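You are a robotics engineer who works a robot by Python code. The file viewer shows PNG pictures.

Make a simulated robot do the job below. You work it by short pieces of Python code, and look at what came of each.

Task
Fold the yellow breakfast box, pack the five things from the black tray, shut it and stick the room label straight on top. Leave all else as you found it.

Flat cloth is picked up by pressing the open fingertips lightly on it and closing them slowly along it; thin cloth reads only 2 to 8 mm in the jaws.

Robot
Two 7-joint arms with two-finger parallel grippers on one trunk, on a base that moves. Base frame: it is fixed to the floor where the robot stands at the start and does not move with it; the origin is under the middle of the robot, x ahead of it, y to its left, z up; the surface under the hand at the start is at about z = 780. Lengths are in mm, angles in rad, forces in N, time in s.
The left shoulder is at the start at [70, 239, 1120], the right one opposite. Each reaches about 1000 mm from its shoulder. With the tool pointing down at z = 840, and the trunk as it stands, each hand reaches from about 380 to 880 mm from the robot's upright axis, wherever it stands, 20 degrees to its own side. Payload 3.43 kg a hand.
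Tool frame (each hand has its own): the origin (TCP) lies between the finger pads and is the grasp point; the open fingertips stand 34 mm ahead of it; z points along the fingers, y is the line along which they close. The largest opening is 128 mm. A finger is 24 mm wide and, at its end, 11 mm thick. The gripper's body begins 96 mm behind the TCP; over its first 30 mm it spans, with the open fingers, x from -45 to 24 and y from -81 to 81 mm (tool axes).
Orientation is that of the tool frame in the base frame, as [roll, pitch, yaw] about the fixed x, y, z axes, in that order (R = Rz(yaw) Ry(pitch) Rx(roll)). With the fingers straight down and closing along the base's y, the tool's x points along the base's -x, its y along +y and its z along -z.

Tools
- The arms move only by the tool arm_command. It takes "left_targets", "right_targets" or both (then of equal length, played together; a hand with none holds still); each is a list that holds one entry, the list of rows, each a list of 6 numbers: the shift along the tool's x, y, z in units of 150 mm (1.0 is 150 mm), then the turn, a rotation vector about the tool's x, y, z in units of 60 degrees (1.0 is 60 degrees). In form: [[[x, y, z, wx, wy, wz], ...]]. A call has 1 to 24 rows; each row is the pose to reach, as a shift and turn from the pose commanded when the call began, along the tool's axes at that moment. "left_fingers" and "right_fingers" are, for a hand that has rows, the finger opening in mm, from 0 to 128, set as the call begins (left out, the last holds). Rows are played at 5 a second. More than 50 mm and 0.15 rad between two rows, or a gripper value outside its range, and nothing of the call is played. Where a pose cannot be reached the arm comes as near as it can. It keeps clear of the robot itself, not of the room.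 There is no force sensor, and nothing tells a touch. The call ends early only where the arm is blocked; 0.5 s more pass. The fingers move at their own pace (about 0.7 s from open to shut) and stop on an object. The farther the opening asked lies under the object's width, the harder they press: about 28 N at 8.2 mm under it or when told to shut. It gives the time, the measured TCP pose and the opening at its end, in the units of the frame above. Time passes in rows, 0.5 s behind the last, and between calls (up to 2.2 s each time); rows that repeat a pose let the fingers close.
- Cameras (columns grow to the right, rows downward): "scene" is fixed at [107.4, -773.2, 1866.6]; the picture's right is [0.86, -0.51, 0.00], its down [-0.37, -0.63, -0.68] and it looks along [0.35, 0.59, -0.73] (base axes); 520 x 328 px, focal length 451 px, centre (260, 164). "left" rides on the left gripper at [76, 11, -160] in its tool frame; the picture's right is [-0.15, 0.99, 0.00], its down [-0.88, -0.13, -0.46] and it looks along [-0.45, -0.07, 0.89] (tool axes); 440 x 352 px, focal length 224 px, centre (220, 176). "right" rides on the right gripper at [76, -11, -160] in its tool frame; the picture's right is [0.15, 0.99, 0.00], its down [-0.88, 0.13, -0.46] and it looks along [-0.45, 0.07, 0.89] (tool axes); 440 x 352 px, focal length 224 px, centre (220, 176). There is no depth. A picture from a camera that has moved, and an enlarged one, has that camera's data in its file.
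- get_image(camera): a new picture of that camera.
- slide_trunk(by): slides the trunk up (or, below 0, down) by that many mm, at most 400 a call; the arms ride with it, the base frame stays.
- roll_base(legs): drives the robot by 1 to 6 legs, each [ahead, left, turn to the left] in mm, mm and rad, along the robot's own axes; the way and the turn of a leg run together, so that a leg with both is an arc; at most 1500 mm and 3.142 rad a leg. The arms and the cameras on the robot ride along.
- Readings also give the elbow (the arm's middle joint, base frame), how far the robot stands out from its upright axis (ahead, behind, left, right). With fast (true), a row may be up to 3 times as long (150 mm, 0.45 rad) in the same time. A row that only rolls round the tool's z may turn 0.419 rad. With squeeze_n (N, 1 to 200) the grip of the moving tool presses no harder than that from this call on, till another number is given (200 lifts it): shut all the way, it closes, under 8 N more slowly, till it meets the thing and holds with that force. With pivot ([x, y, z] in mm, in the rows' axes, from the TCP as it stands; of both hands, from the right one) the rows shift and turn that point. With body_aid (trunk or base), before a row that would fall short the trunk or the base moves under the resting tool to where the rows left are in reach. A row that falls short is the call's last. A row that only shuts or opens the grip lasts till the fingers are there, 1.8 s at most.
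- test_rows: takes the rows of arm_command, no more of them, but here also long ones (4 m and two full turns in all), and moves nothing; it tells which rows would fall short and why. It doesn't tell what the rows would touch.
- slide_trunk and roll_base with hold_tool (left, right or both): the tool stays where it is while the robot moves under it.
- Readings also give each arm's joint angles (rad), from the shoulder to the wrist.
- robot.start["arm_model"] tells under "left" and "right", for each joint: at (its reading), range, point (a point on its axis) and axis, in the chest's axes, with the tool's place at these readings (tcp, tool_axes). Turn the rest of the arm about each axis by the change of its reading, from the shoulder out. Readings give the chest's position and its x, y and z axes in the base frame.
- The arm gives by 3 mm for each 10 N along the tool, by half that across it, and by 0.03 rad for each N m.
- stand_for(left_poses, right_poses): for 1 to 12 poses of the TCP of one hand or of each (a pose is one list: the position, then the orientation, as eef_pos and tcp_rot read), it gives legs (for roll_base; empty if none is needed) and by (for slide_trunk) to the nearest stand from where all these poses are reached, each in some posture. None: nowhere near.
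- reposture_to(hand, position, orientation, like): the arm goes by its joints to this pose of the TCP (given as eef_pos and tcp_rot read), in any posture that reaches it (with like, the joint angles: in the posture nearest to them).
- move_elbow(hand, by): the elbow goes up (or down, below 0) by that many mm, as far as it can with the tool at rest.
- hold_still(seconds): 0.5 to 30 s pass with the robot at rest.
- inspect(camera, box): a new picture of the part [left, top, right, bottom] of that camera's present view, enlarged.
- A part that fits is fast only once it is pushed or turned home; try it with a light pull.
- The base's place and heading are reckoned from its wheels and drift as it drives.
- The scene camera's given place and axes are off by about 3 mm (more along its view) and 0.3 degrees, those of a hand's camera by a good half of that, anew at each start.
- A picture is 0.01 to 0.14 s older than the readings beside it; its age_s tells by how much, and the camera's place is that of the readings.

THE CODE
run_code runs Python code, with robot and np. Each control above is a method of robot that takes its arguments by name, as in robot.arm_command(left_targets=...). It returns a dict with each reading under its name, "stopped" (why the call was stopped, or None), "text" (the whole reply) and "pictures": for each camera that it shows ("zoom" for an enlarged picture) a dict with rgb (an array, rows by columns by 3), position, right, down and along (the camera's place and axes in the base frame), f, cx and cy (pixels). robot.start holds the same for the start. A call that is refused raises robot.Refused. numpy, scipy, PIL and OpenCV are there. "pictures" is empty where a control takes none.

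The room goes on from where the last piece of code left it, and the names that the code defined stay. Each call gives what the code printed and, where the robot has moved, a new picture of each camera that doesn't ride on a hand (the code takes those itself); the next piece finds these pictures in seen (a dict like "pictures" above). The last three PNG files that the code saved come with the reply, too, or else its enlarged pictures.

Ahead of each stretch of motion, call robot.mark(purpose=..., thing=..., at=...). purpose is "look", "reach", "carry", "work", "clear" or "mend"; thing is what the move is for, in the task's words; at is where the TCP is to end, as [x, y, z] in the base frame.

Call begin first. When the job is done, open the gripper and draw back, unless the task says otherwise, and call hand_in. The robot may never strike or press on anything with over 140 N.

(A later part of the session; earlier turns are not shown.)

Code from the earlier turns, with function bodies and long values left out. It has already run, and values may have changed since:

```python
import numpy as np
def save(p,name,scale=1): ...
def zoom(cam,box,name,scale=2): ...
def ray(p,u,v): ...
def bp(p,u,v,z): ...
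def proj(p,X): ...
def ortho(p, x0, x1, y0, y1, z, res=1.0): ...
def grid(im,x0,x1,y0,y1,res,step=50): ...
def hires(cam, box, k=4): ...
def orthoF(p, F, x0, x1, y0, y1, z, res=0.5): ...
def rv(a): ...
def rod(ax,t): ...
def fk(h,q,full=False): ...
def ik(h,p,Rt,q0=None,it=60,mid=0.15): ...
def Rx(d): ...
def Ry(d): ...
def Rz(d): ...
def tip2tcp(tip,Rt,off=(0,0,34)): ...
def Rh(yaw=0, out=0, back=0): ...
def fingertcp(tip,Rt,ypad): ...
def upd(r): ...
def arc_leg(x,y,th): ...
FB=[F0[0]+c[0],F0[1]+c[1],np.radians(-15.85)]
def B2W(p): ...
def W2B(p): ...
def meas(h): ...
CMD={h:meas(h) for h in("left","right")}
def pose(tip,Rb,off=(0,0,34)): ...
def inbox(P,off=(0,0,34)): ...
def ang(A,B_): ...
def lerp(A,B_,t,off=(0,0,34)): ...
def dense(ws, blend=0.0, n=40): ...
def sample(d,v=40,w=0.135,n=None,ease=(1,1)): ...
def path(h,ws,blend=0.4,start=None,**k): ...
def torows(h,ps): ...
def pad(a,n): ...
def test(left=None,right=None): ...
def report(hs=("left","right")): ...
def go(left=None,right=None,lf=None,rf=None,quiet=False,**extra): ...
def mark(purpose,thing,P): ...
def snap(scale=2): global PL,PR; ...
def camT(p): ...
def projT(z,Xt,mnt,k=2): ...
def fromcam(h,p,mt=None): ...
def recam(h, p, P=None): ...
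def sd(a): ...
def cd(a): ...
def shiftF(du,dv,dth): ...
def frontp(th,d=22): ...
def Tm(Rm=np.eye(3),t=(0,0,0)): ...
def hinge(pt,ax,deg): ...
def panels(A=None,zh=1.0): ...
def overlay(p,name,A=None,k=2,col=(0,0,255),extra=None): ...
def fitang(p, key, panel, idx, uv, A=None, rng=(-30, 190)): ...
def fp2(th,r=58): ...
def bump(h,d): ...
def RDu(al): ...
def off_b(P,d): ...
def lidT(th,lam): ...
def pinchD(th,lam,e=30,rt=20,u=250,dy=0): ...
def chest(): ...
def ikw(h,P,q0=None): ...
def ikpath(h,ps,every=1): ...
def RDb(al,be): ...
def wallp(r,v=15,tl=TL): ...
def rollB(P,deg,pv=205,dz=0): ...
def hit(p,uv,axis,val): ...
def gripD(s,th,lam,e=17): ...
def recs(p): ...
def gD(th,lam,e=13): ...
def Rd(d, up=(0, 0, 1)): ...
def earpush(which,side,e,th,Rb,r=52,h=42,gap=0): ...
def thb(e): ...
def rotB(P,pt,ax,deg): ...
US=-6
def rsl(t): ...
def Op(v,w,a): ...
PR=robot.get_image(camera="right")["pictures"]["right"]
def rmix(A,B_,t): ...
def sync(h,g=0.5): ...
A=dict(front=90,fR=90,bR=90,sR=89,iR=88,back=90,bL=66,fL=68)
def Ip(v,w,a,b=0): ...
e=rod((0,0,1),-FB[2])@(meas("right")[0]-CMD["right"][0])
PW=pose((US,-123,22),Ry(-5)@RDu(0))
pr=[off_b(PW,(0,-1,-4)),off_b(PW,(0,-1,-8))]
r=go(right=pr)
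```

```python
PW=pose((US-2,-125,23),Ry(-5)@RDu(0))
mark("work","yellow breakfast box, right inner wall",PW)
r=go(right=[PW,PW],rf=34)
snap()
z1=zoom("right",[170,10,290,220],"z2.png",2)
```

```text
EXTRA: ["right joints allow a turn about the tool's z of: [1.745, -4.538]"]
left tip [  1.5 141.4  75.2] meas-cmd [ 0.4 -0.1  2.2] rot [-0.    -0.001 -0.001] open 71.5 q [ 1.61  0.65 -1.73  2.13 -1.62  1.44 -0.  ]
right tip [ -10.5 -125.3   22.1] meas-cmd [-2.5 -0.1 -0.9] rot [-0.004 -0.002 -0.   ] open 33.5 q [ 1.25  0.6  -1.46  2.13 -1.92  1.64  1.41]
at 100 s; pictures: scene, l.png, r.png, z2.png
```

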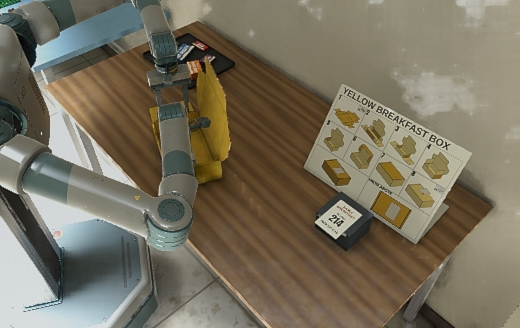

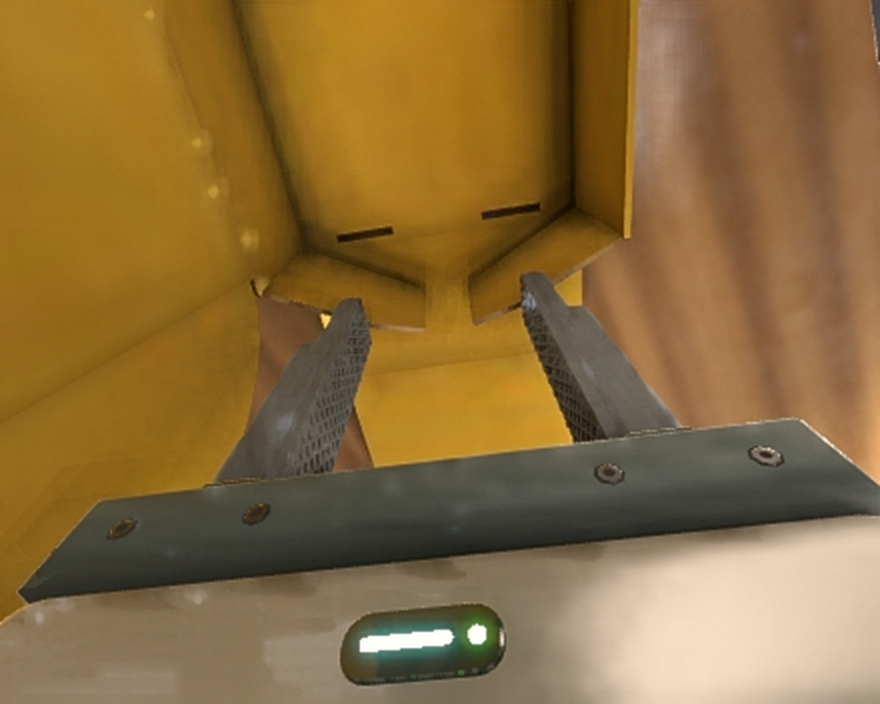

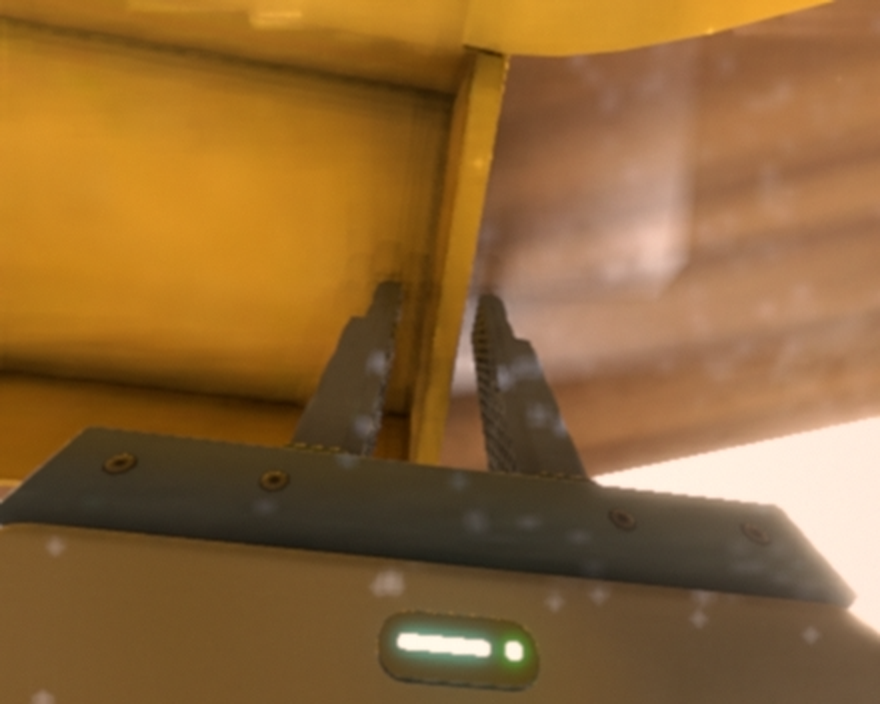

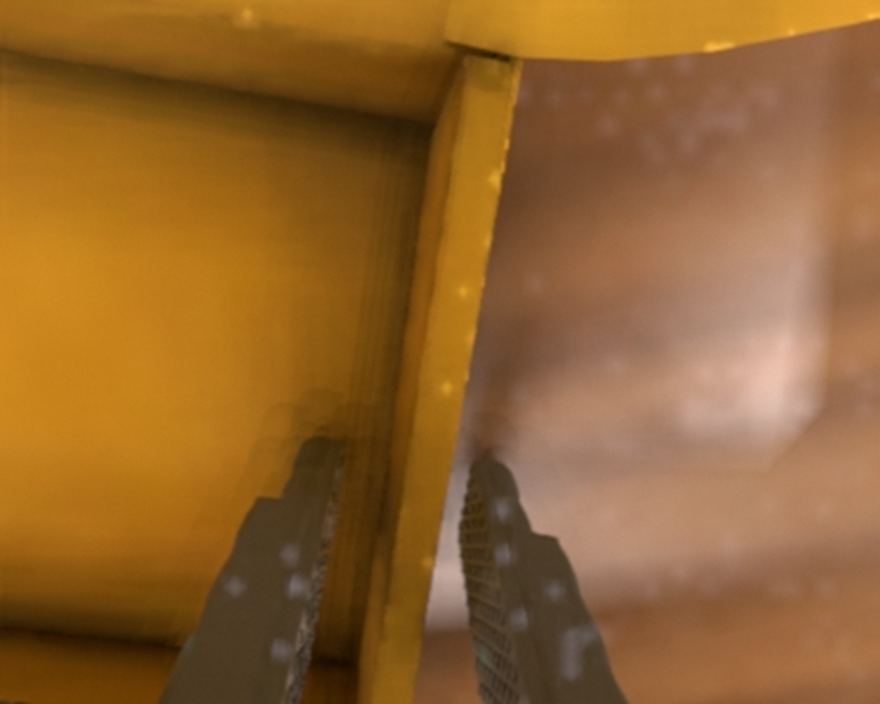

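```python
CMD["right"]=lerp(CMD["right"],meas("right"),0.7,off=(0,0,0))
GR=pose((US-4,-125.3,22),Ry(-5)@RDu(0))
cl=CMD["left"]
RH=Rh(90,0,0)
pl=[cl,cl,off_b(cl,(0,2,12))]
pl+=path("left",[pose((0,182,90),RH),pose((0,184,44),RH)],start=pl[-1],v=26,ease=(0,1),blend=0.45)
for P in pl: print(inbox(P)[0].round(0),end=" ")
mark("reach","yellow breakfast box, left ears",pl[-1])
r=go(left=pl,right=[GR],rf=0); snap()
A=dict(front=90,fR=90,bR=90,sR=90,iR=180,back=90,bL=66,fL=68,lid=-5)
overlay(recam("left",PL),"z1.png",A)
overlay(recam("right",PR),"z2.png",A)
```

```text
[  1. 142.  73.] [  1. 142.  73.] [  1. 144.  85.] [  0. 167.  88.] [  0. 182.  74.] [  0. 184.  51.] [  0. 184.  44.] EXTRA: ["left joints allow a turn about the tool's z of: [2.793, -3.142]", "right joints allow a turn about the tool's z of: [1.745, -4.538]"]
left tip [ -0.6 184.2  42. ] meas-cmd [-0.4  0.2 -2. ] rot [0.001 0.006 0.001] open 72.1 q [ 1.57  0.75 -1.78  2.16 -1.69  1.4  -0.07]
right tip [ -10.8 -125.3   21.9] meas-cmd [-0.9 -0.  -0.1] rot [ 0.002 -0.003  0.001] open 9.0 q [ 1.25  0.61 -1.45  2.13 -1.92  1.64  1.41]
at 102 s; pictures: scene, r.png, z1.png, z2.png
```

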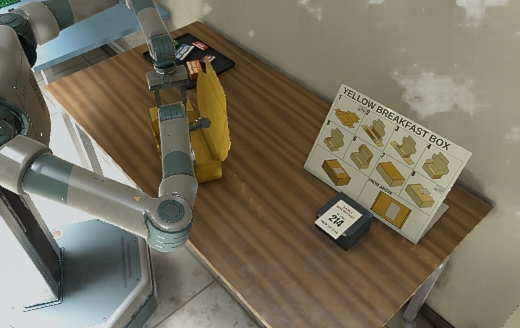

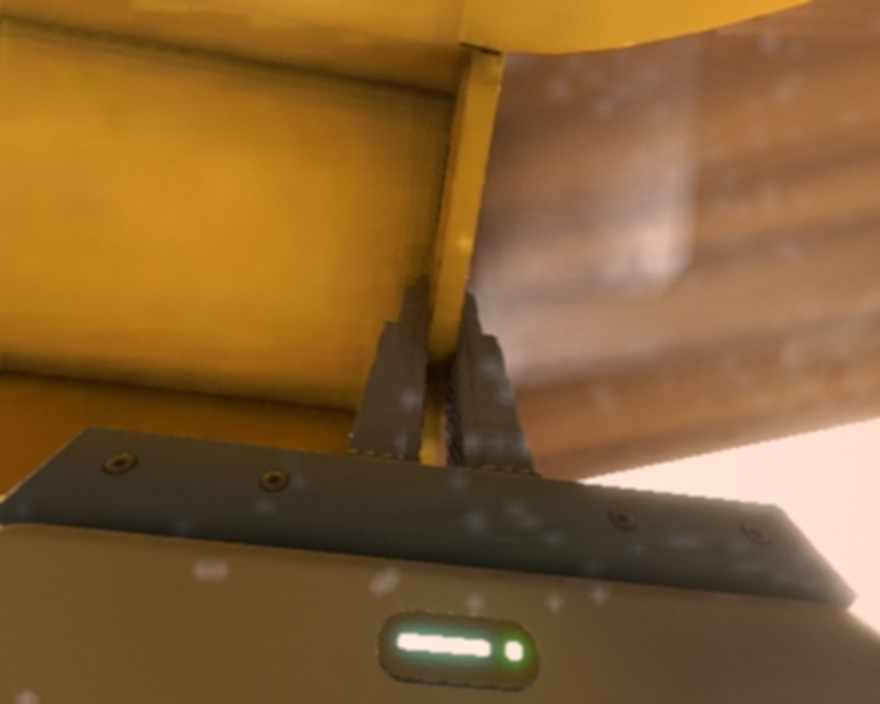

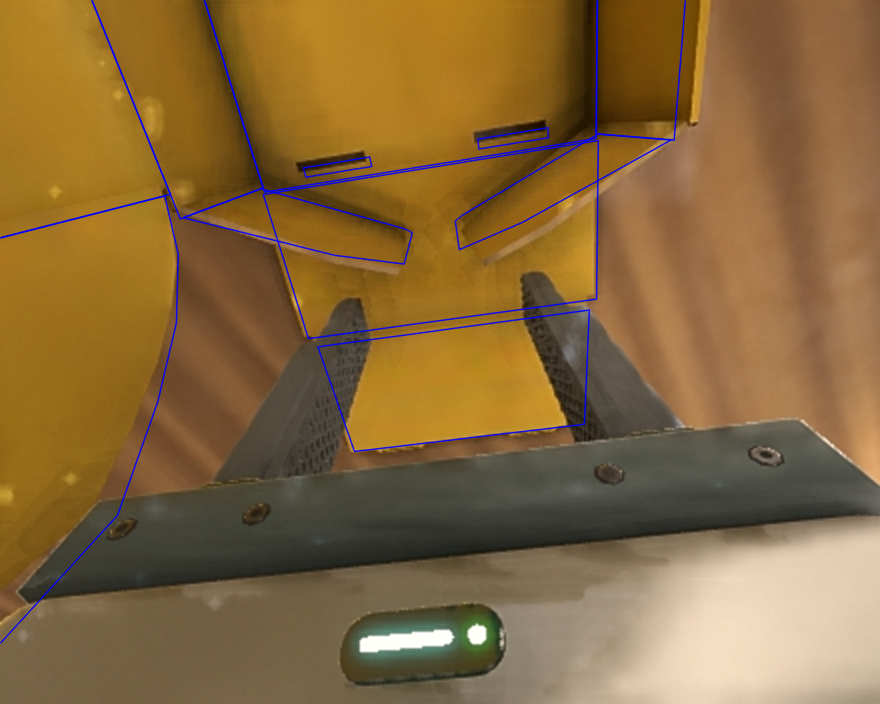

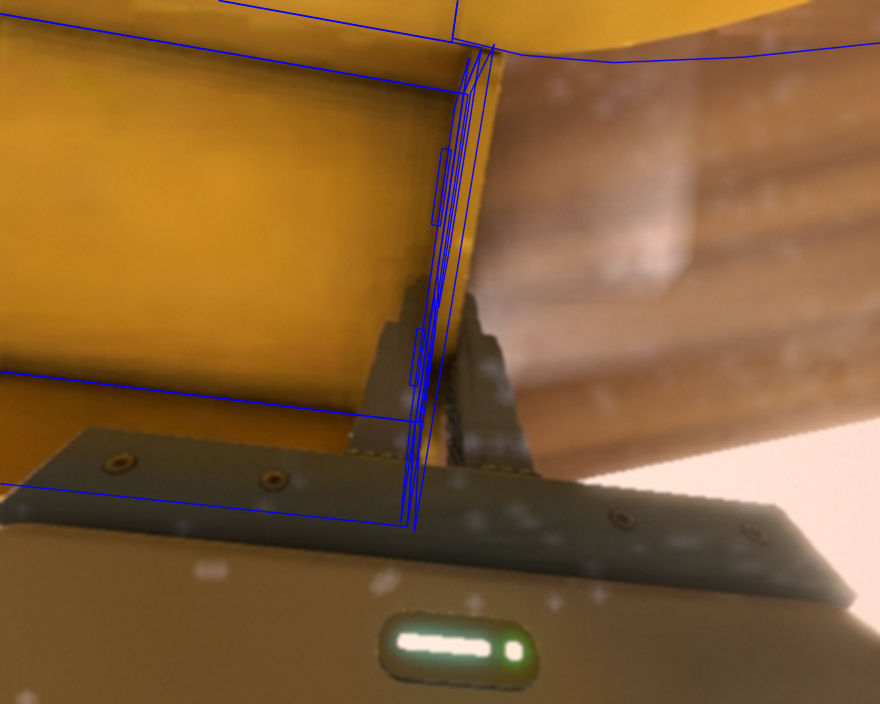

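```python
shiftF(1.2,-3.0,-0.2); sync("left",0.4)
RH=Rh(90,0,2.5)
pl=[pose((0,v,43),RH) for v in(183,168,145,122,108,103)]
mark("work","yellow breakfast box, left ears",pose((0,78,43),RH))
r=go(left=pl,lf=50)
r=go(left=[pose((0,v,43),RH) for v in(97,84,78)],lf=122); snap()
```

```text
EXTRA: ["left joints allow a turn about the tool's z of: [3.142, -2.967]"]
left tip [1.000e-01 1.031e+02 4.330e+01] meas-cmd [ 0.1 -0.1  0.3] rot [0.006 0.001 0.003] open 49.8 q [ 1.55  0.54 -1.76  2.11 -1.74  1.42  0.1 ]
right tip [ -11.5 -122.6   19.6] meas-cmd [-0.8 -0.3 -2.4] rot [ 0.001 -0.003  0.001] open 9.0 q [ 1.25  0.61 -1.46  2.13 -1.93  1.64  1.41]
EXTRA: ["left joints allow a turn about the tool's z of: [3.142, -2.967]"]
left tip [-0.2 79.4 43.6] meas-cmd [-0.1  1.1  0.6] rot [ 0.008  0.003 -0.001] open 122.2 q [ 1.54  0.48 -1.75  2.07 -1.73  1.43  0.12]
right tip [ -11.5 -122.6   19.6] meas-cmd [-0.8 -0.3 -2.4] rot [ 0.001 -0.003  0.001] open 9.0 q [ 1.25  0.61 -1.46  2.13 -1.93  1.64  1.41]
at 104 s; pictures: scene, l.png, r.png
```

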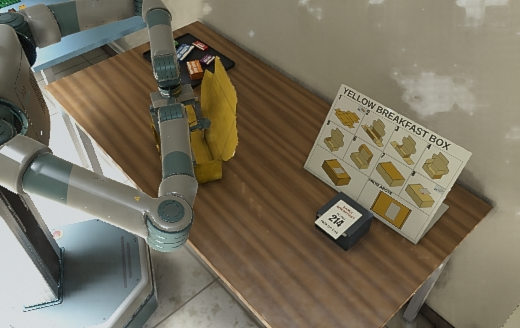

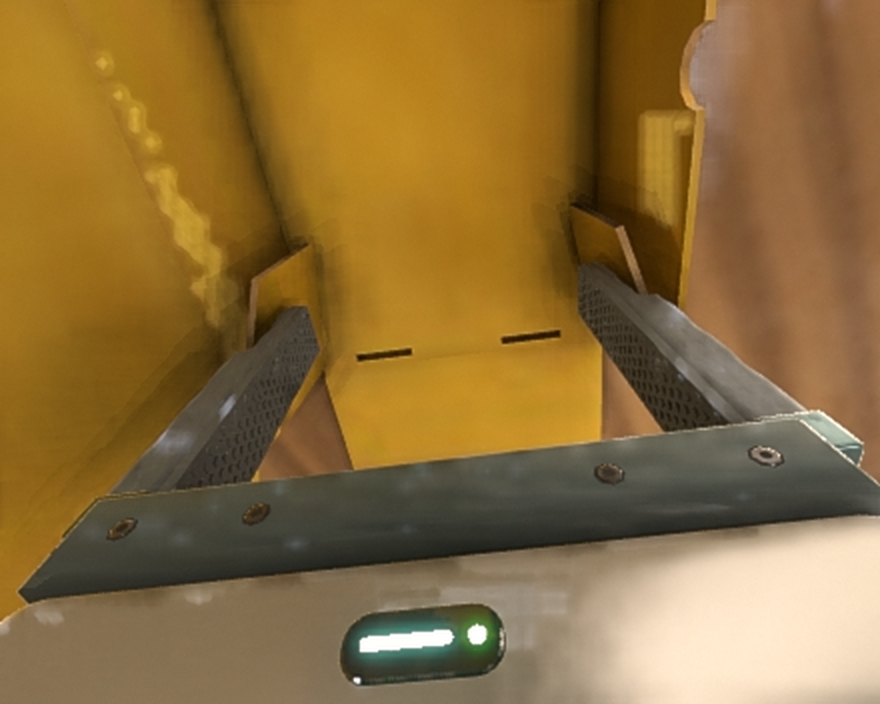

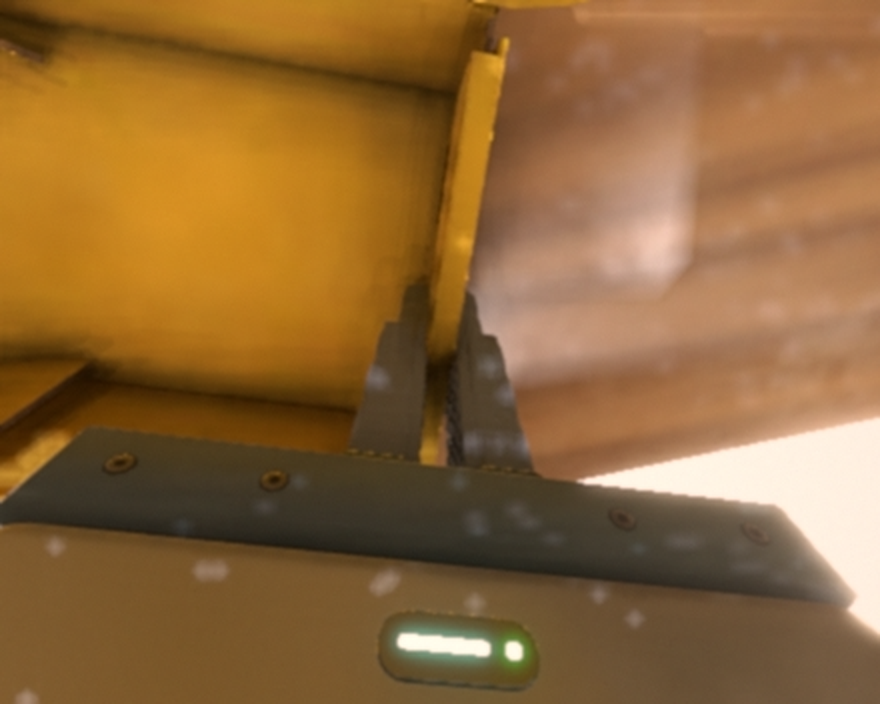

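```python
UL=-8
LS0=Rd((0.0,0.92,0.39))
def LDu(a): return Rx(-a)@Rh(0)
LS1=LDu(45); print(np.degrees(ang(LS0,LS1)))
pl=[pose((0,82,43),RH),pose((0,102,43),RH),pose((0,135,44),RH)]
pl+=path("left",[pose((-3,200,58),rmix(RH,LS0,0.2)),pose((UL,332,62),rmix(RH,LS0,0.85)),pose((UL,320,22),LS0)],start=pl[-1],v=44,ease=(0,1),blend=0.4)
for P in pl: print(inbox(P)[0].round(0),end=" ")
GR=CMD["right"]
def rollR(P,deg): return rotB(P,(0,-127,0),(1,0,0),deg)
pr=[GR]*(len(pl)-4)+[rollR(GR,d) for d in(1,3,5.3,6.3)]
TL_=[(295,20,0),(268,22,0.03),(257,34,0.1),(246,50,0.18),(233,65,0.265),(218,78,0.35),(203,88,0.435),(188,95,0.52),(173,99,0.605),(159,101,0.69),(146,101,0.775),(136,100,0.86),(128,99,0.94),(123,97,1)]
raiseL=[pose((UL,a,b),rmix(LS0,LS1,t)) for a,b,t in TL_]
def IpL(v,w,a): return pose((UL,v,w),LDu(a),(0,-21,34))
foldL=[IpL(*x) for x in((106,110,45),(100,100,39),(96.5,91,33),(96.5,84,27),(98,77,22),(99.5,68,16),(100.5,58,10),(101,46,3),(101,22,0))]
print(); ikpath("left",pl+raiseL+foldL,3); test(left=pl+raiseL+foldL,right=pr)
```

```text
92.09160583211107
[-0. 82. 43.] [  0. 102.  43.] [  0. 135.  44.] [ -2. 171.  52.] [ -3. 202.  57.] [ -4. 227.  58.] [ -5. 250.  60.] [ -6. 273.  60.] [ -7. 295.  60.] [ -7. 315.  58.] [ -8. 328.  49.] [ -8. 323.  31.] [ -8. 320.  22.] 
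0 e 0.0 0.00 m 0.45 [ 1.53  0.49 -1.75  2.07 -1.74  1.42  0.11] elb [-11. 415. 369.]
3 e 0.0 0.00 m 0.32 [ 1.53  0.81 -1.73  2.19 -1.74  1.3  -0.09] elb [-75. 535. 370.]
6 e 0.0 0.00 m 0.37 [ 1.4   1.22 -1.66  2.15 -1.46  0.95 -0.67] elb [-211.  651.  357.]
9 e 0.0 0.00 m 0.63 [ 1.19  1.4  -1.6   1.89 -0.76  0.87 -1.52] elb [-284.  682.  349.]
12 e 0.0 0.00 m 0.85 [ 0.98  1.32 -1.59  1.67 -0.34  0.96 -2.  ] elb [-271.  672.  314.]
15 e 0.0 0.00 m 0.72 [ 1.04  1.27 -1.59  1.8  -0.46  0.82 -1.97] elb [-250.  663.  309.]
18 e 0.0 0.00 m 0.58 [ 1.17  1.25 -1.57  1.93 -0.7   0.8  -2.  ] elb [-232.  657.  324.]
21 e 0.0 0.00 m 0.47 [ 1.27  1.18 -1.57  2.04 -0.96  0.77 -2.03] elb [-201.  642.  331.]
24 e 0.0 0.00 m 0.39 [ 1.33  1.1  -1.59  2.13 -1.24  0.74 -2.09] elb [-169.  622.  335.]
27 e 0.0 0.00 m 0.34 [ 1.35  1.06 -1.61  2.17 -1.41  0.73 -2.13] elb [-155.  612.  336.]
30 e 0.0 0.00 m 0.32 [ 1.49  0.88 -1.7   2.19 -1.63  0.98 -1.78] elb [-97. 561. 361.]
33 e 0.0 0.00 m 0.36 [ 1.57  0.7  -1.78  2.15 -1.68  1.22 -1.6 ] elb [-49. 498. 381.]
35 e 0.0 0.00 m 0.42 [ 1.56  0.57 -1.85  2.09 -1.72  1.33 -1.52] elb [-24. 449. 376.]
n 36 every row is in reach
at 104 s; pictures: scene
```

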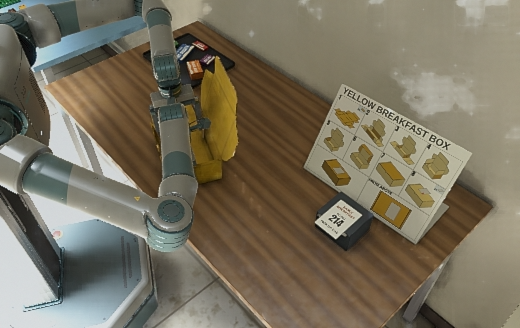

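```python
mark("reach","yellow breakfast box, left side wall",pl[-1])
r=go(left=pl,right=pr,lf=50); snap()
PL0=recam("left",PL,meas("left"))
z=zoom("scene",[125,70,245,200],"z3.png",2)
```

```text
EXTRA: ["left joints allow a turn about the tool's z of: [1.047, -5.236]", "right joints allow a turn about the tool's z of: [1.745, -4.363]"]
left tip [ -8.9 319.7  23.7] meas-cmd [-0.9 -0.4  1.8] rot [ 0.003 -0.001  0.   ] open 50.3 q [ 0.99  1.34 -1.59  1.69 -0.35  0.95 -1.99]
right tip [ -12.1 -124.1   20.5] meas-cmd [-1.4  0.8 -1.8] rot [-0.006 -0.001 -0.002] open 9.0 q [ 1.21  0.68 -1.41  2.14 -1.91  1.54  1.35]
at 108 s; pictures: scene, l.png, r.png, z3.png
```

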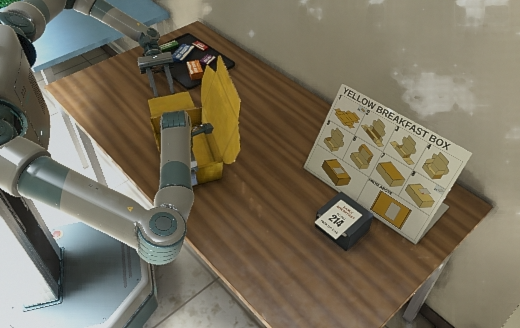

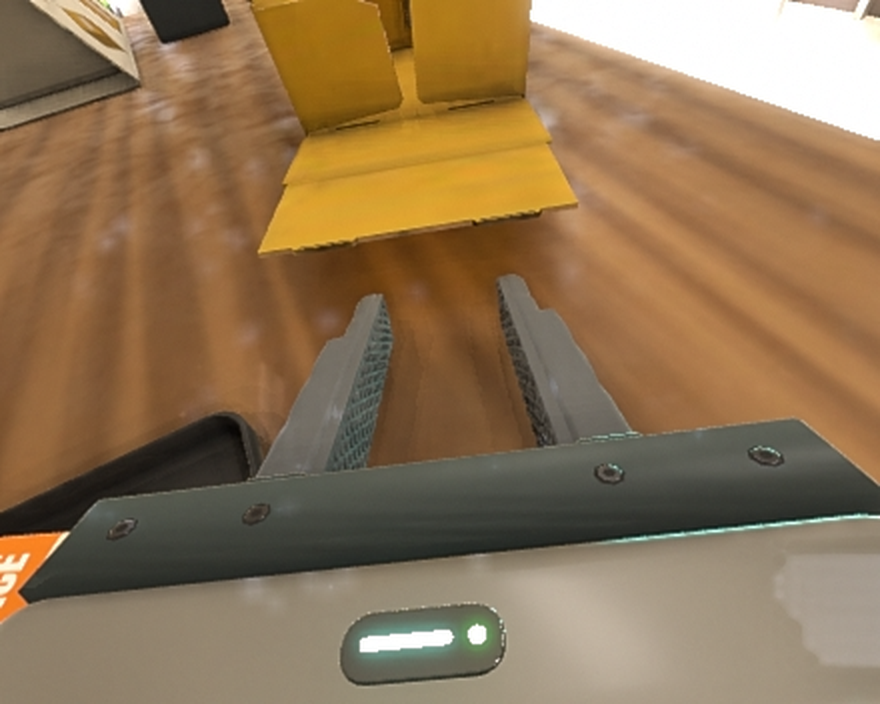

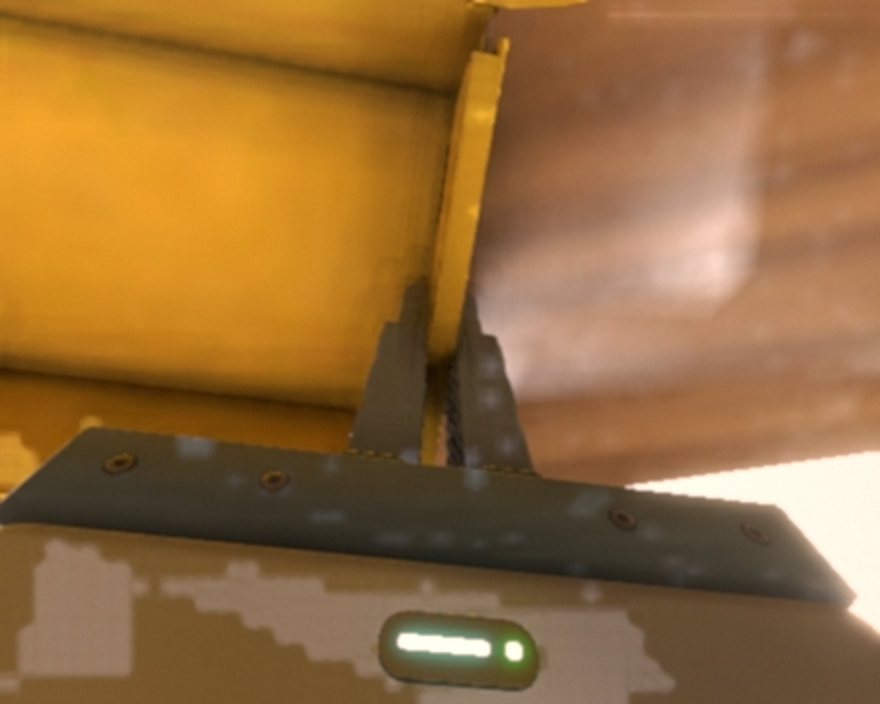

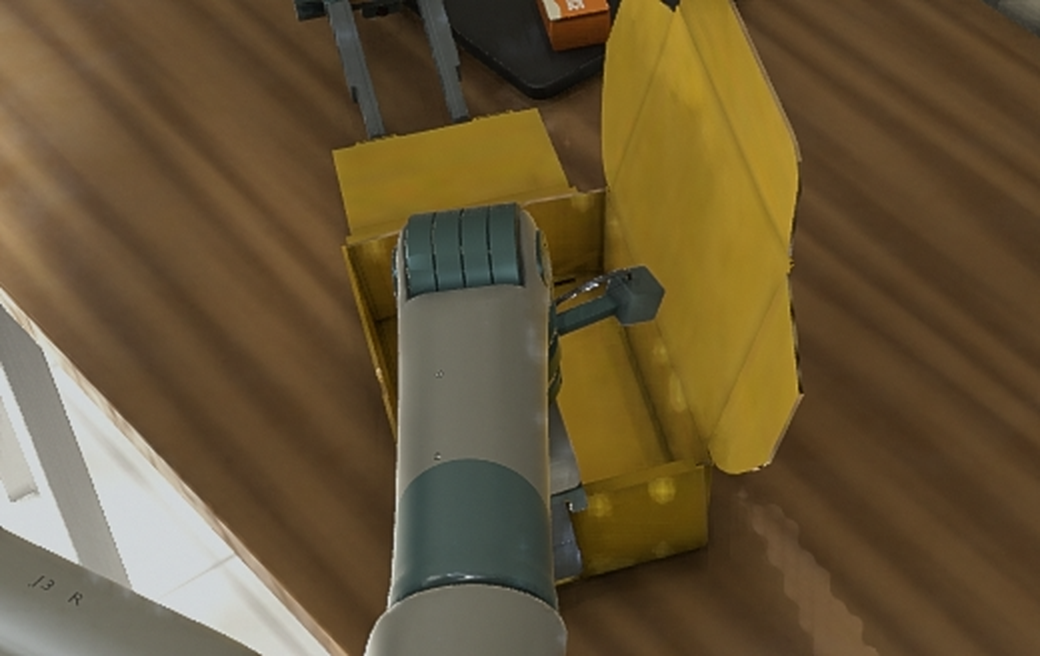

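```python
e1=hit(PL0,(259/2,254/2),1,290); e2=hit(PL0,(578/2,206/2),1,290); print(e1.round(1),e2.round(1))
if min(e1[2],e2[2])>38:
    pl=[pose((UL,310,21),LS0)]+raiseL
    GRd=off_b(GR,(0,0,-3))
    pr=[rollR(GR,6.3)]*3+[rollR(GR,4.5),rollR(GR,2),GR,GRd]
    mark("work","yellow breakfast box, left side wall",pl[-1])
    r=go(left=pl,right=pr,lf=0); snap()
    A=dict(front=85,fR=90,bR=90,sR=90,iR=180,back=84,bL=90,fL=90,lid=-6,sL=90,iL=35)
    overlay(recam("left",PL,meas("left")),"z1.png",A)
    z=zoom("scene",[125,70,245,200],"z3.png",2)
```

```text
[ 74.7 290.   48.3] [-75.6 290.   47.9]
EXTRA: ["left joints allow a turn about the tool's z of: [0.873, -5.76]", "right joints allow a turn about the tool's z of: [1.745, -4.538]"]
left tip [ -7.6 124.2  99.5] meas-cmd [0.2 1.2 2.5] rot [-0.    -0.001  0.005] open 0.1 q [ 1.35  1.07 -1.59  2.19 -1.41  0.74 -2.11]
right tip [ -11.5 -122.2   20.5] meas-cmd [-0.9  0.3  1.5] rot [-0.004 -0.003  0.003] open 9.1 q [ 1.24  0.61 -1.45  2.13 -1.92  1.64  1.4 ]
at 112 s; pictures: scene, r.png, z1.png, z3.png
```

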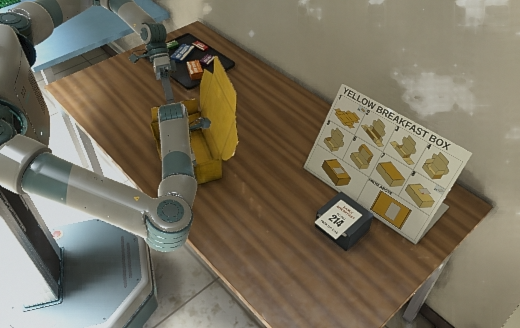

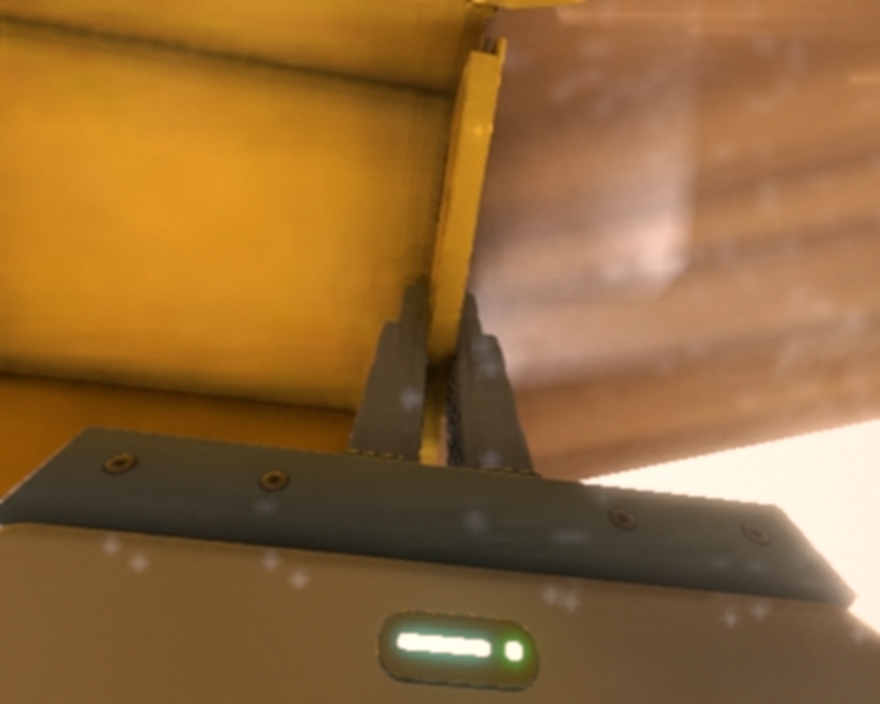

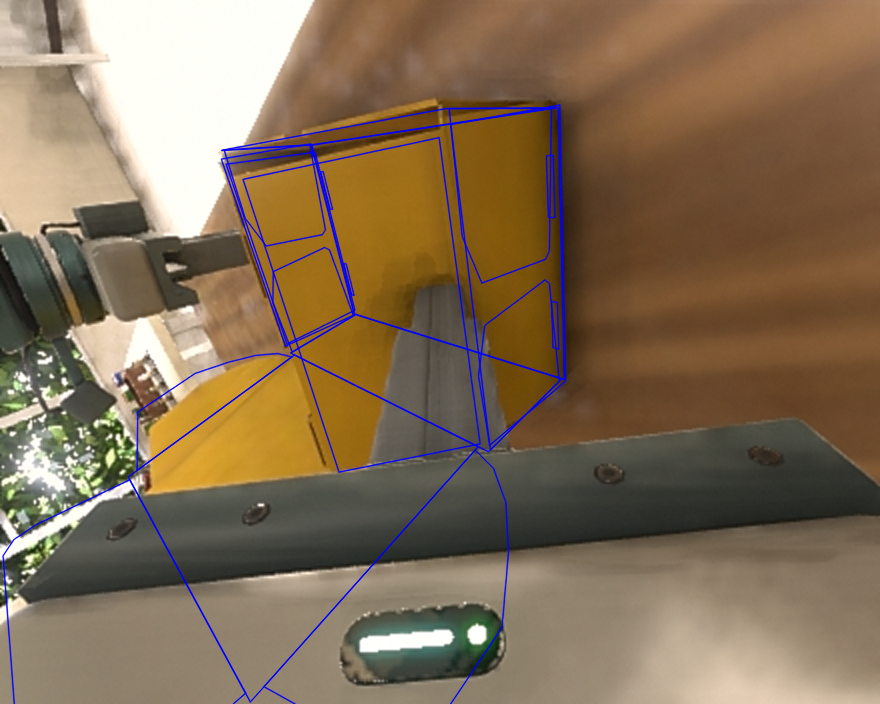

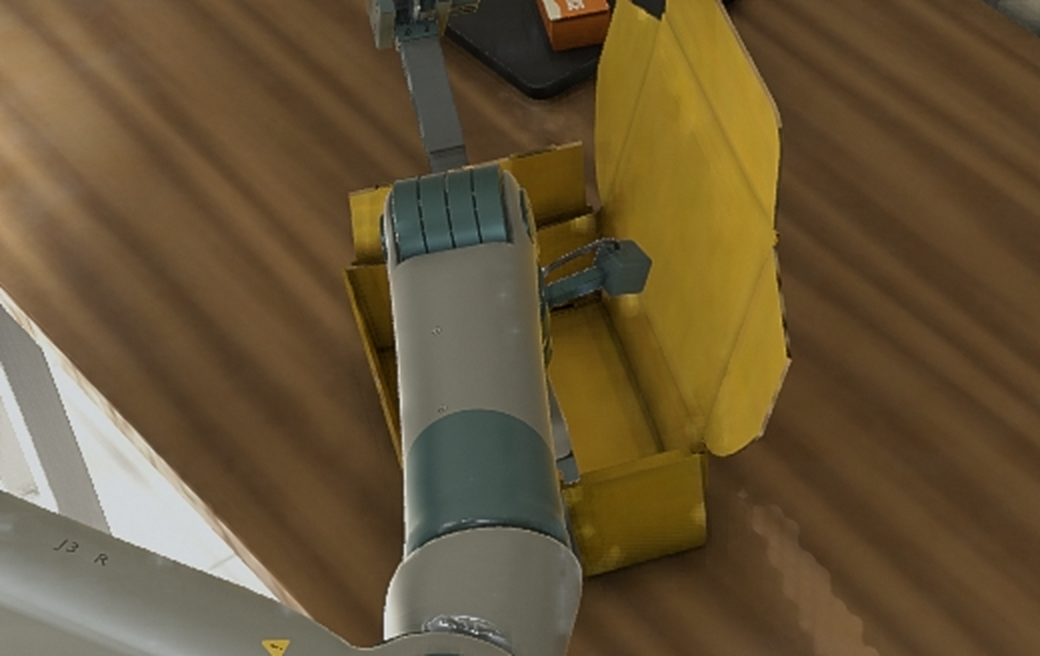

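```python
import inspect as _i
report(); snap()
z=zoom("scene",[180,70,360,200],"z.png",2)
print([ (inbox(p)[0].round(1)) for p in foldL[:8]], len(foldL))
```

```text
left tip [ -7.6 124.2  99.5] meas-cmd [0.2 1.2 2.5] rot [-0.    -0.001  0.005] open 0.1 q [ 1.35  1.07 -1.59  2.19 -1.41  0.74 -2.11]
right tip [ -11.5 -122.2   20.5] meas-cmd [-0.9  0.3  1.5] rot [-0.004 -0.003  0.003] open 9.1 q [ 1.24  0.61 -1.45  2.13 -1.92  1.64  1.4 ]
[array([ -8. , 120.8,  95.2]), array([ -8. , 116.3,  86.8]), array([ -8. , 114.1,  79.6]), array([ -8. , 115.2,  74.5]), array([ -8. , 117.5,  69.1]), array([ -8. , 119.7,  62.2]), array([ -8. , 121.2,  54.4]), array([ -8. , 122. ,  44.9])] 9
at 112 s; pictures: l.png, r.png, z.png
```

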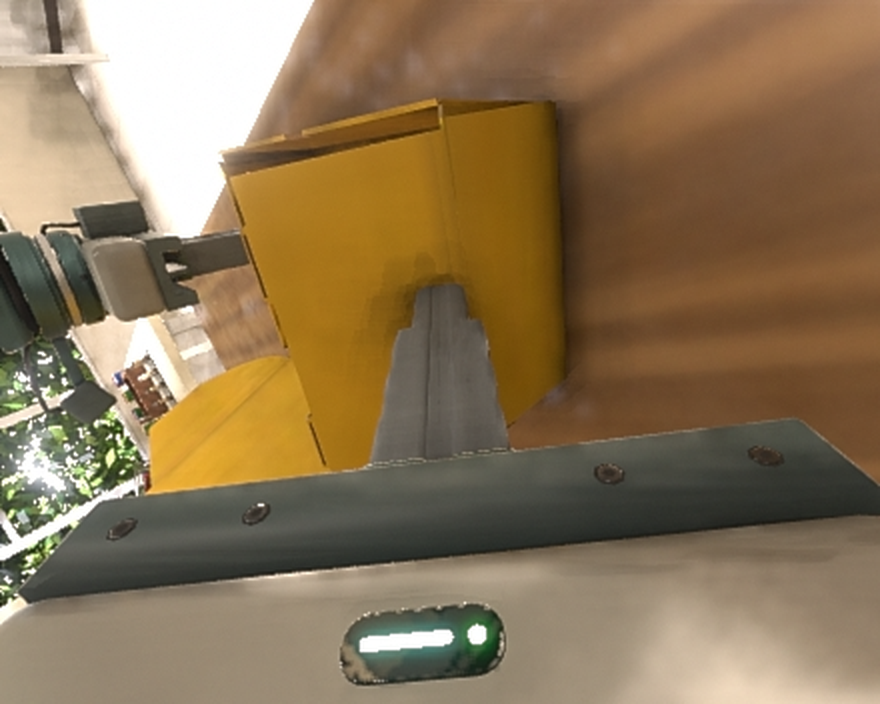

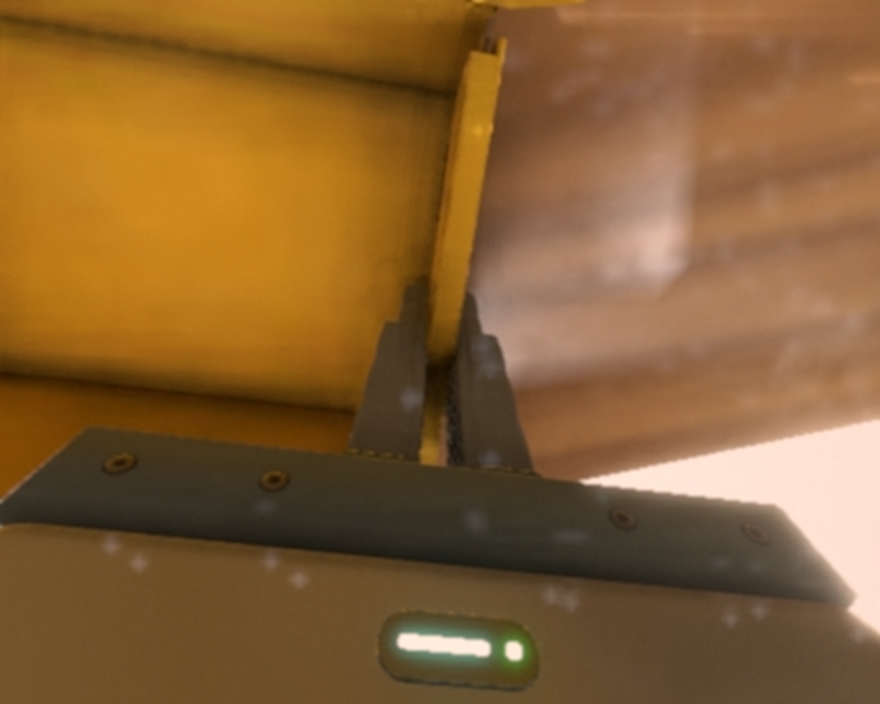

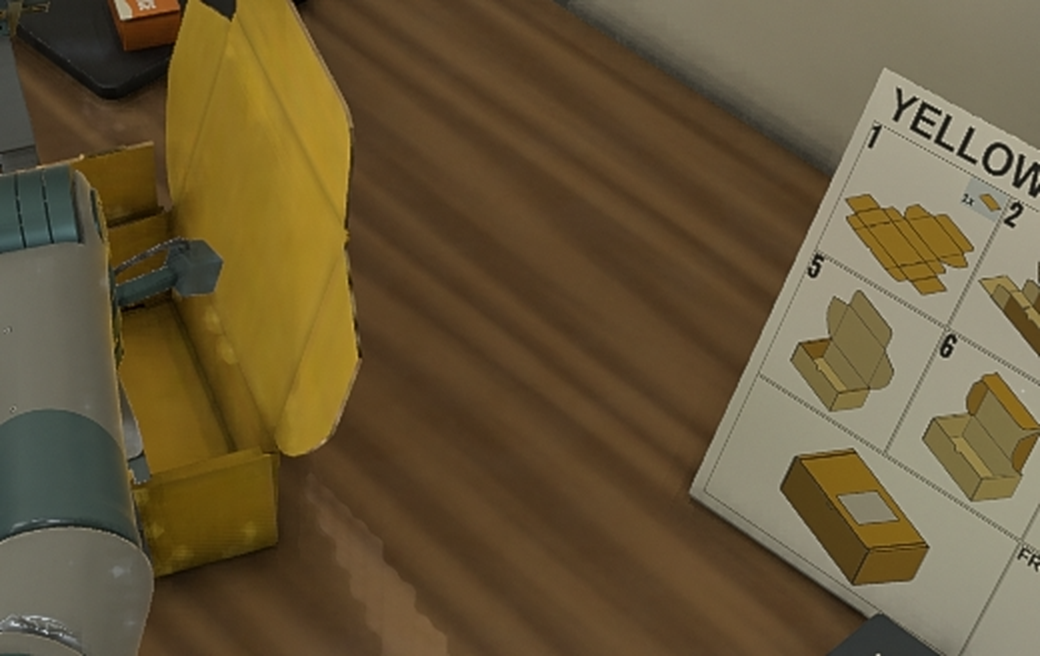

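```python
mark("work","yellow breakfast box: fold the left inner wall over",foldL[3])
go(left=foldL[:4],lf=42); snap()
```

```text
EXTRA: ["left joints allow a turn about the tool's z of: [1.222, -4.712]"]
left tip [ -8.7 114.9  77.9] meas-cmd [-0.6 -0.   3.2] rot [-0.009 -0.001 -0.005] open 42.3 q [ 1.5   0.89 -1.69  2.2  -1.62  0.98 -1.78]
right tip [ -11.4 -122.2   20.5] meas-cmd [-0.7  0.1  1.5] rot [-0.001 -0.002 -0.002] open 9.0 q [ 1.25  0.61 -1.45  2.13 -1.92  1.64  1.4 ]
at 113 s; pictures: scene, l.png, r.png
```

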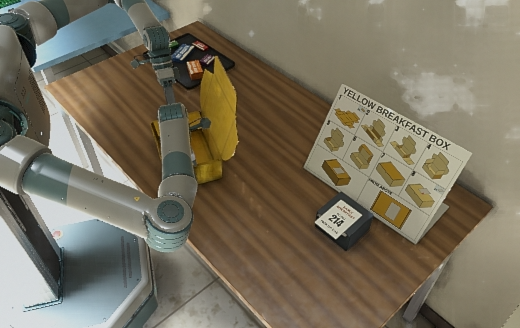

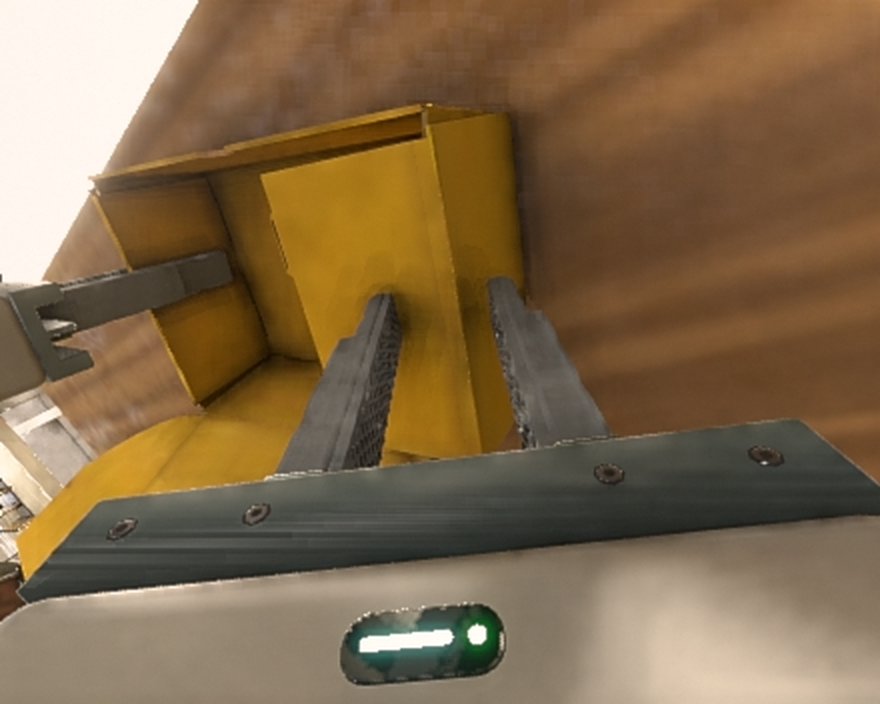

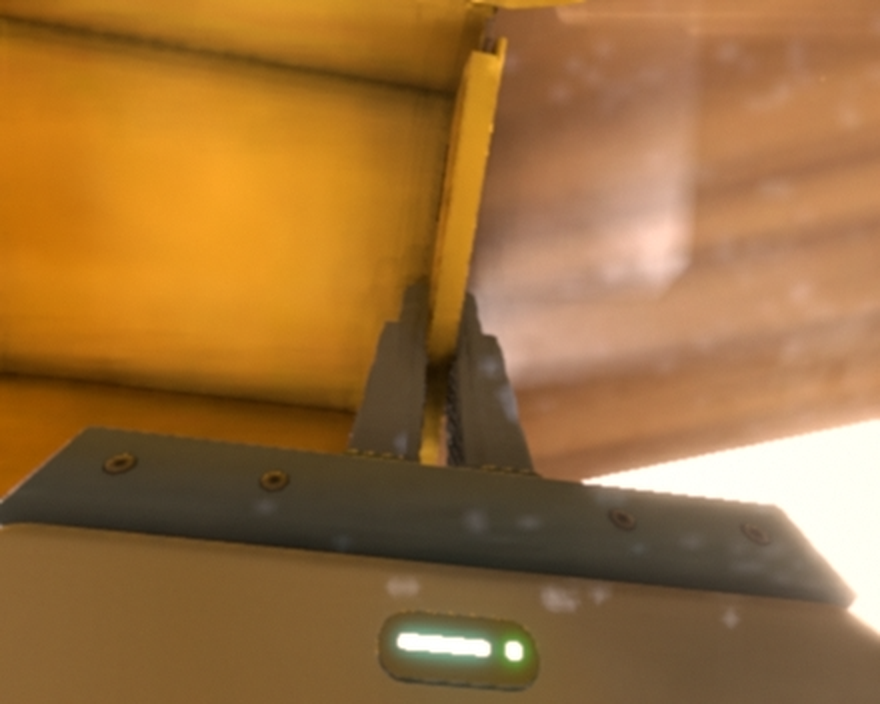

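```python
go(left=foldL[4:6],lf=42); snap()
```

```text
EXTRA: ["left joints allow a turn about the tool's z of: [1.222, -4.712]"]
left tip [ -9.2 117.1  68.1] meas-cmd [-1.3 -2.1  5.8] rot [-0.013 -0.003 -0.004] open 42.0 q [ 1.55  0.78 -1.73  2.19 -1.66  1.15 -1.66]
right tip [ -11.4 -122.2   20.4] meas-cmd [-0.7  0.1  1.4] rot [-0.001 -0.002 -0.   ] open 9.0 q [ 1.25  0.61 -1.45  2.13 -1.92  1.64  1.4 ]
at 114 s; pictures: scene, l.png, r.png
```

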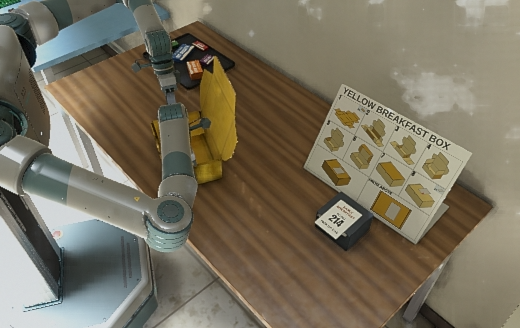

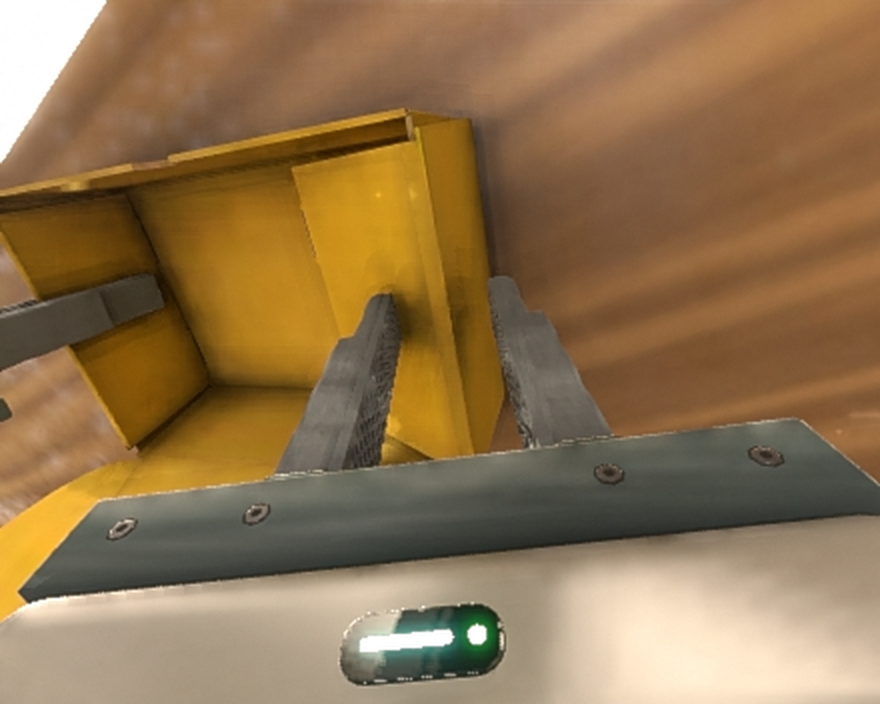

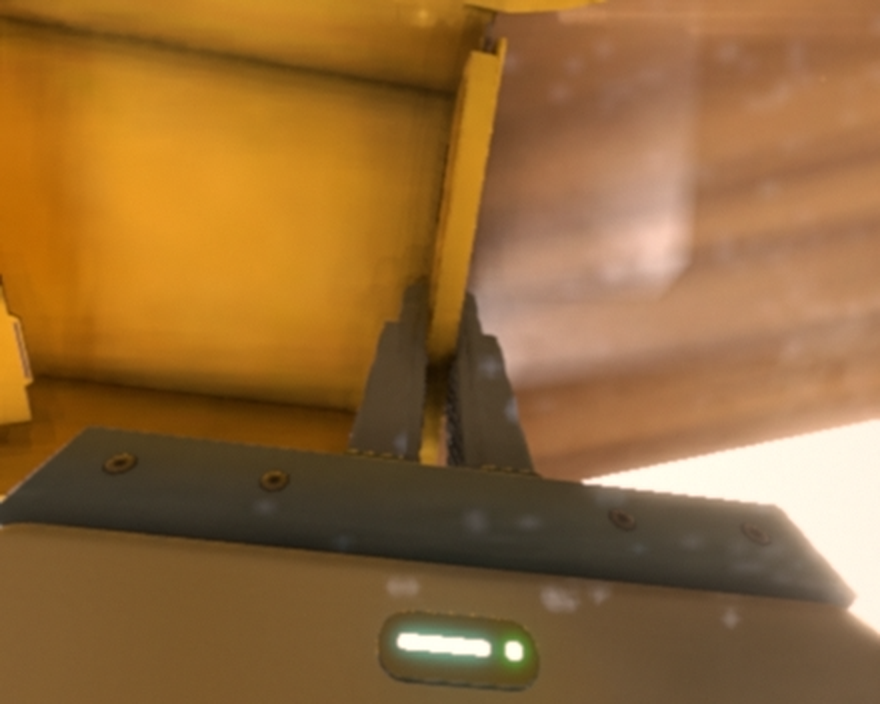

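```python
z1=zoom("left",[140,170,270,240],"z1.png",2)
z2=zoom("left",[130,40,260,130],"z2.png",2)
z3=zoom("scene",[150,80,250,170],"z3.png",2)
```

```text
at 114 s; pictures: z1.png, z2.png, z3.png
```

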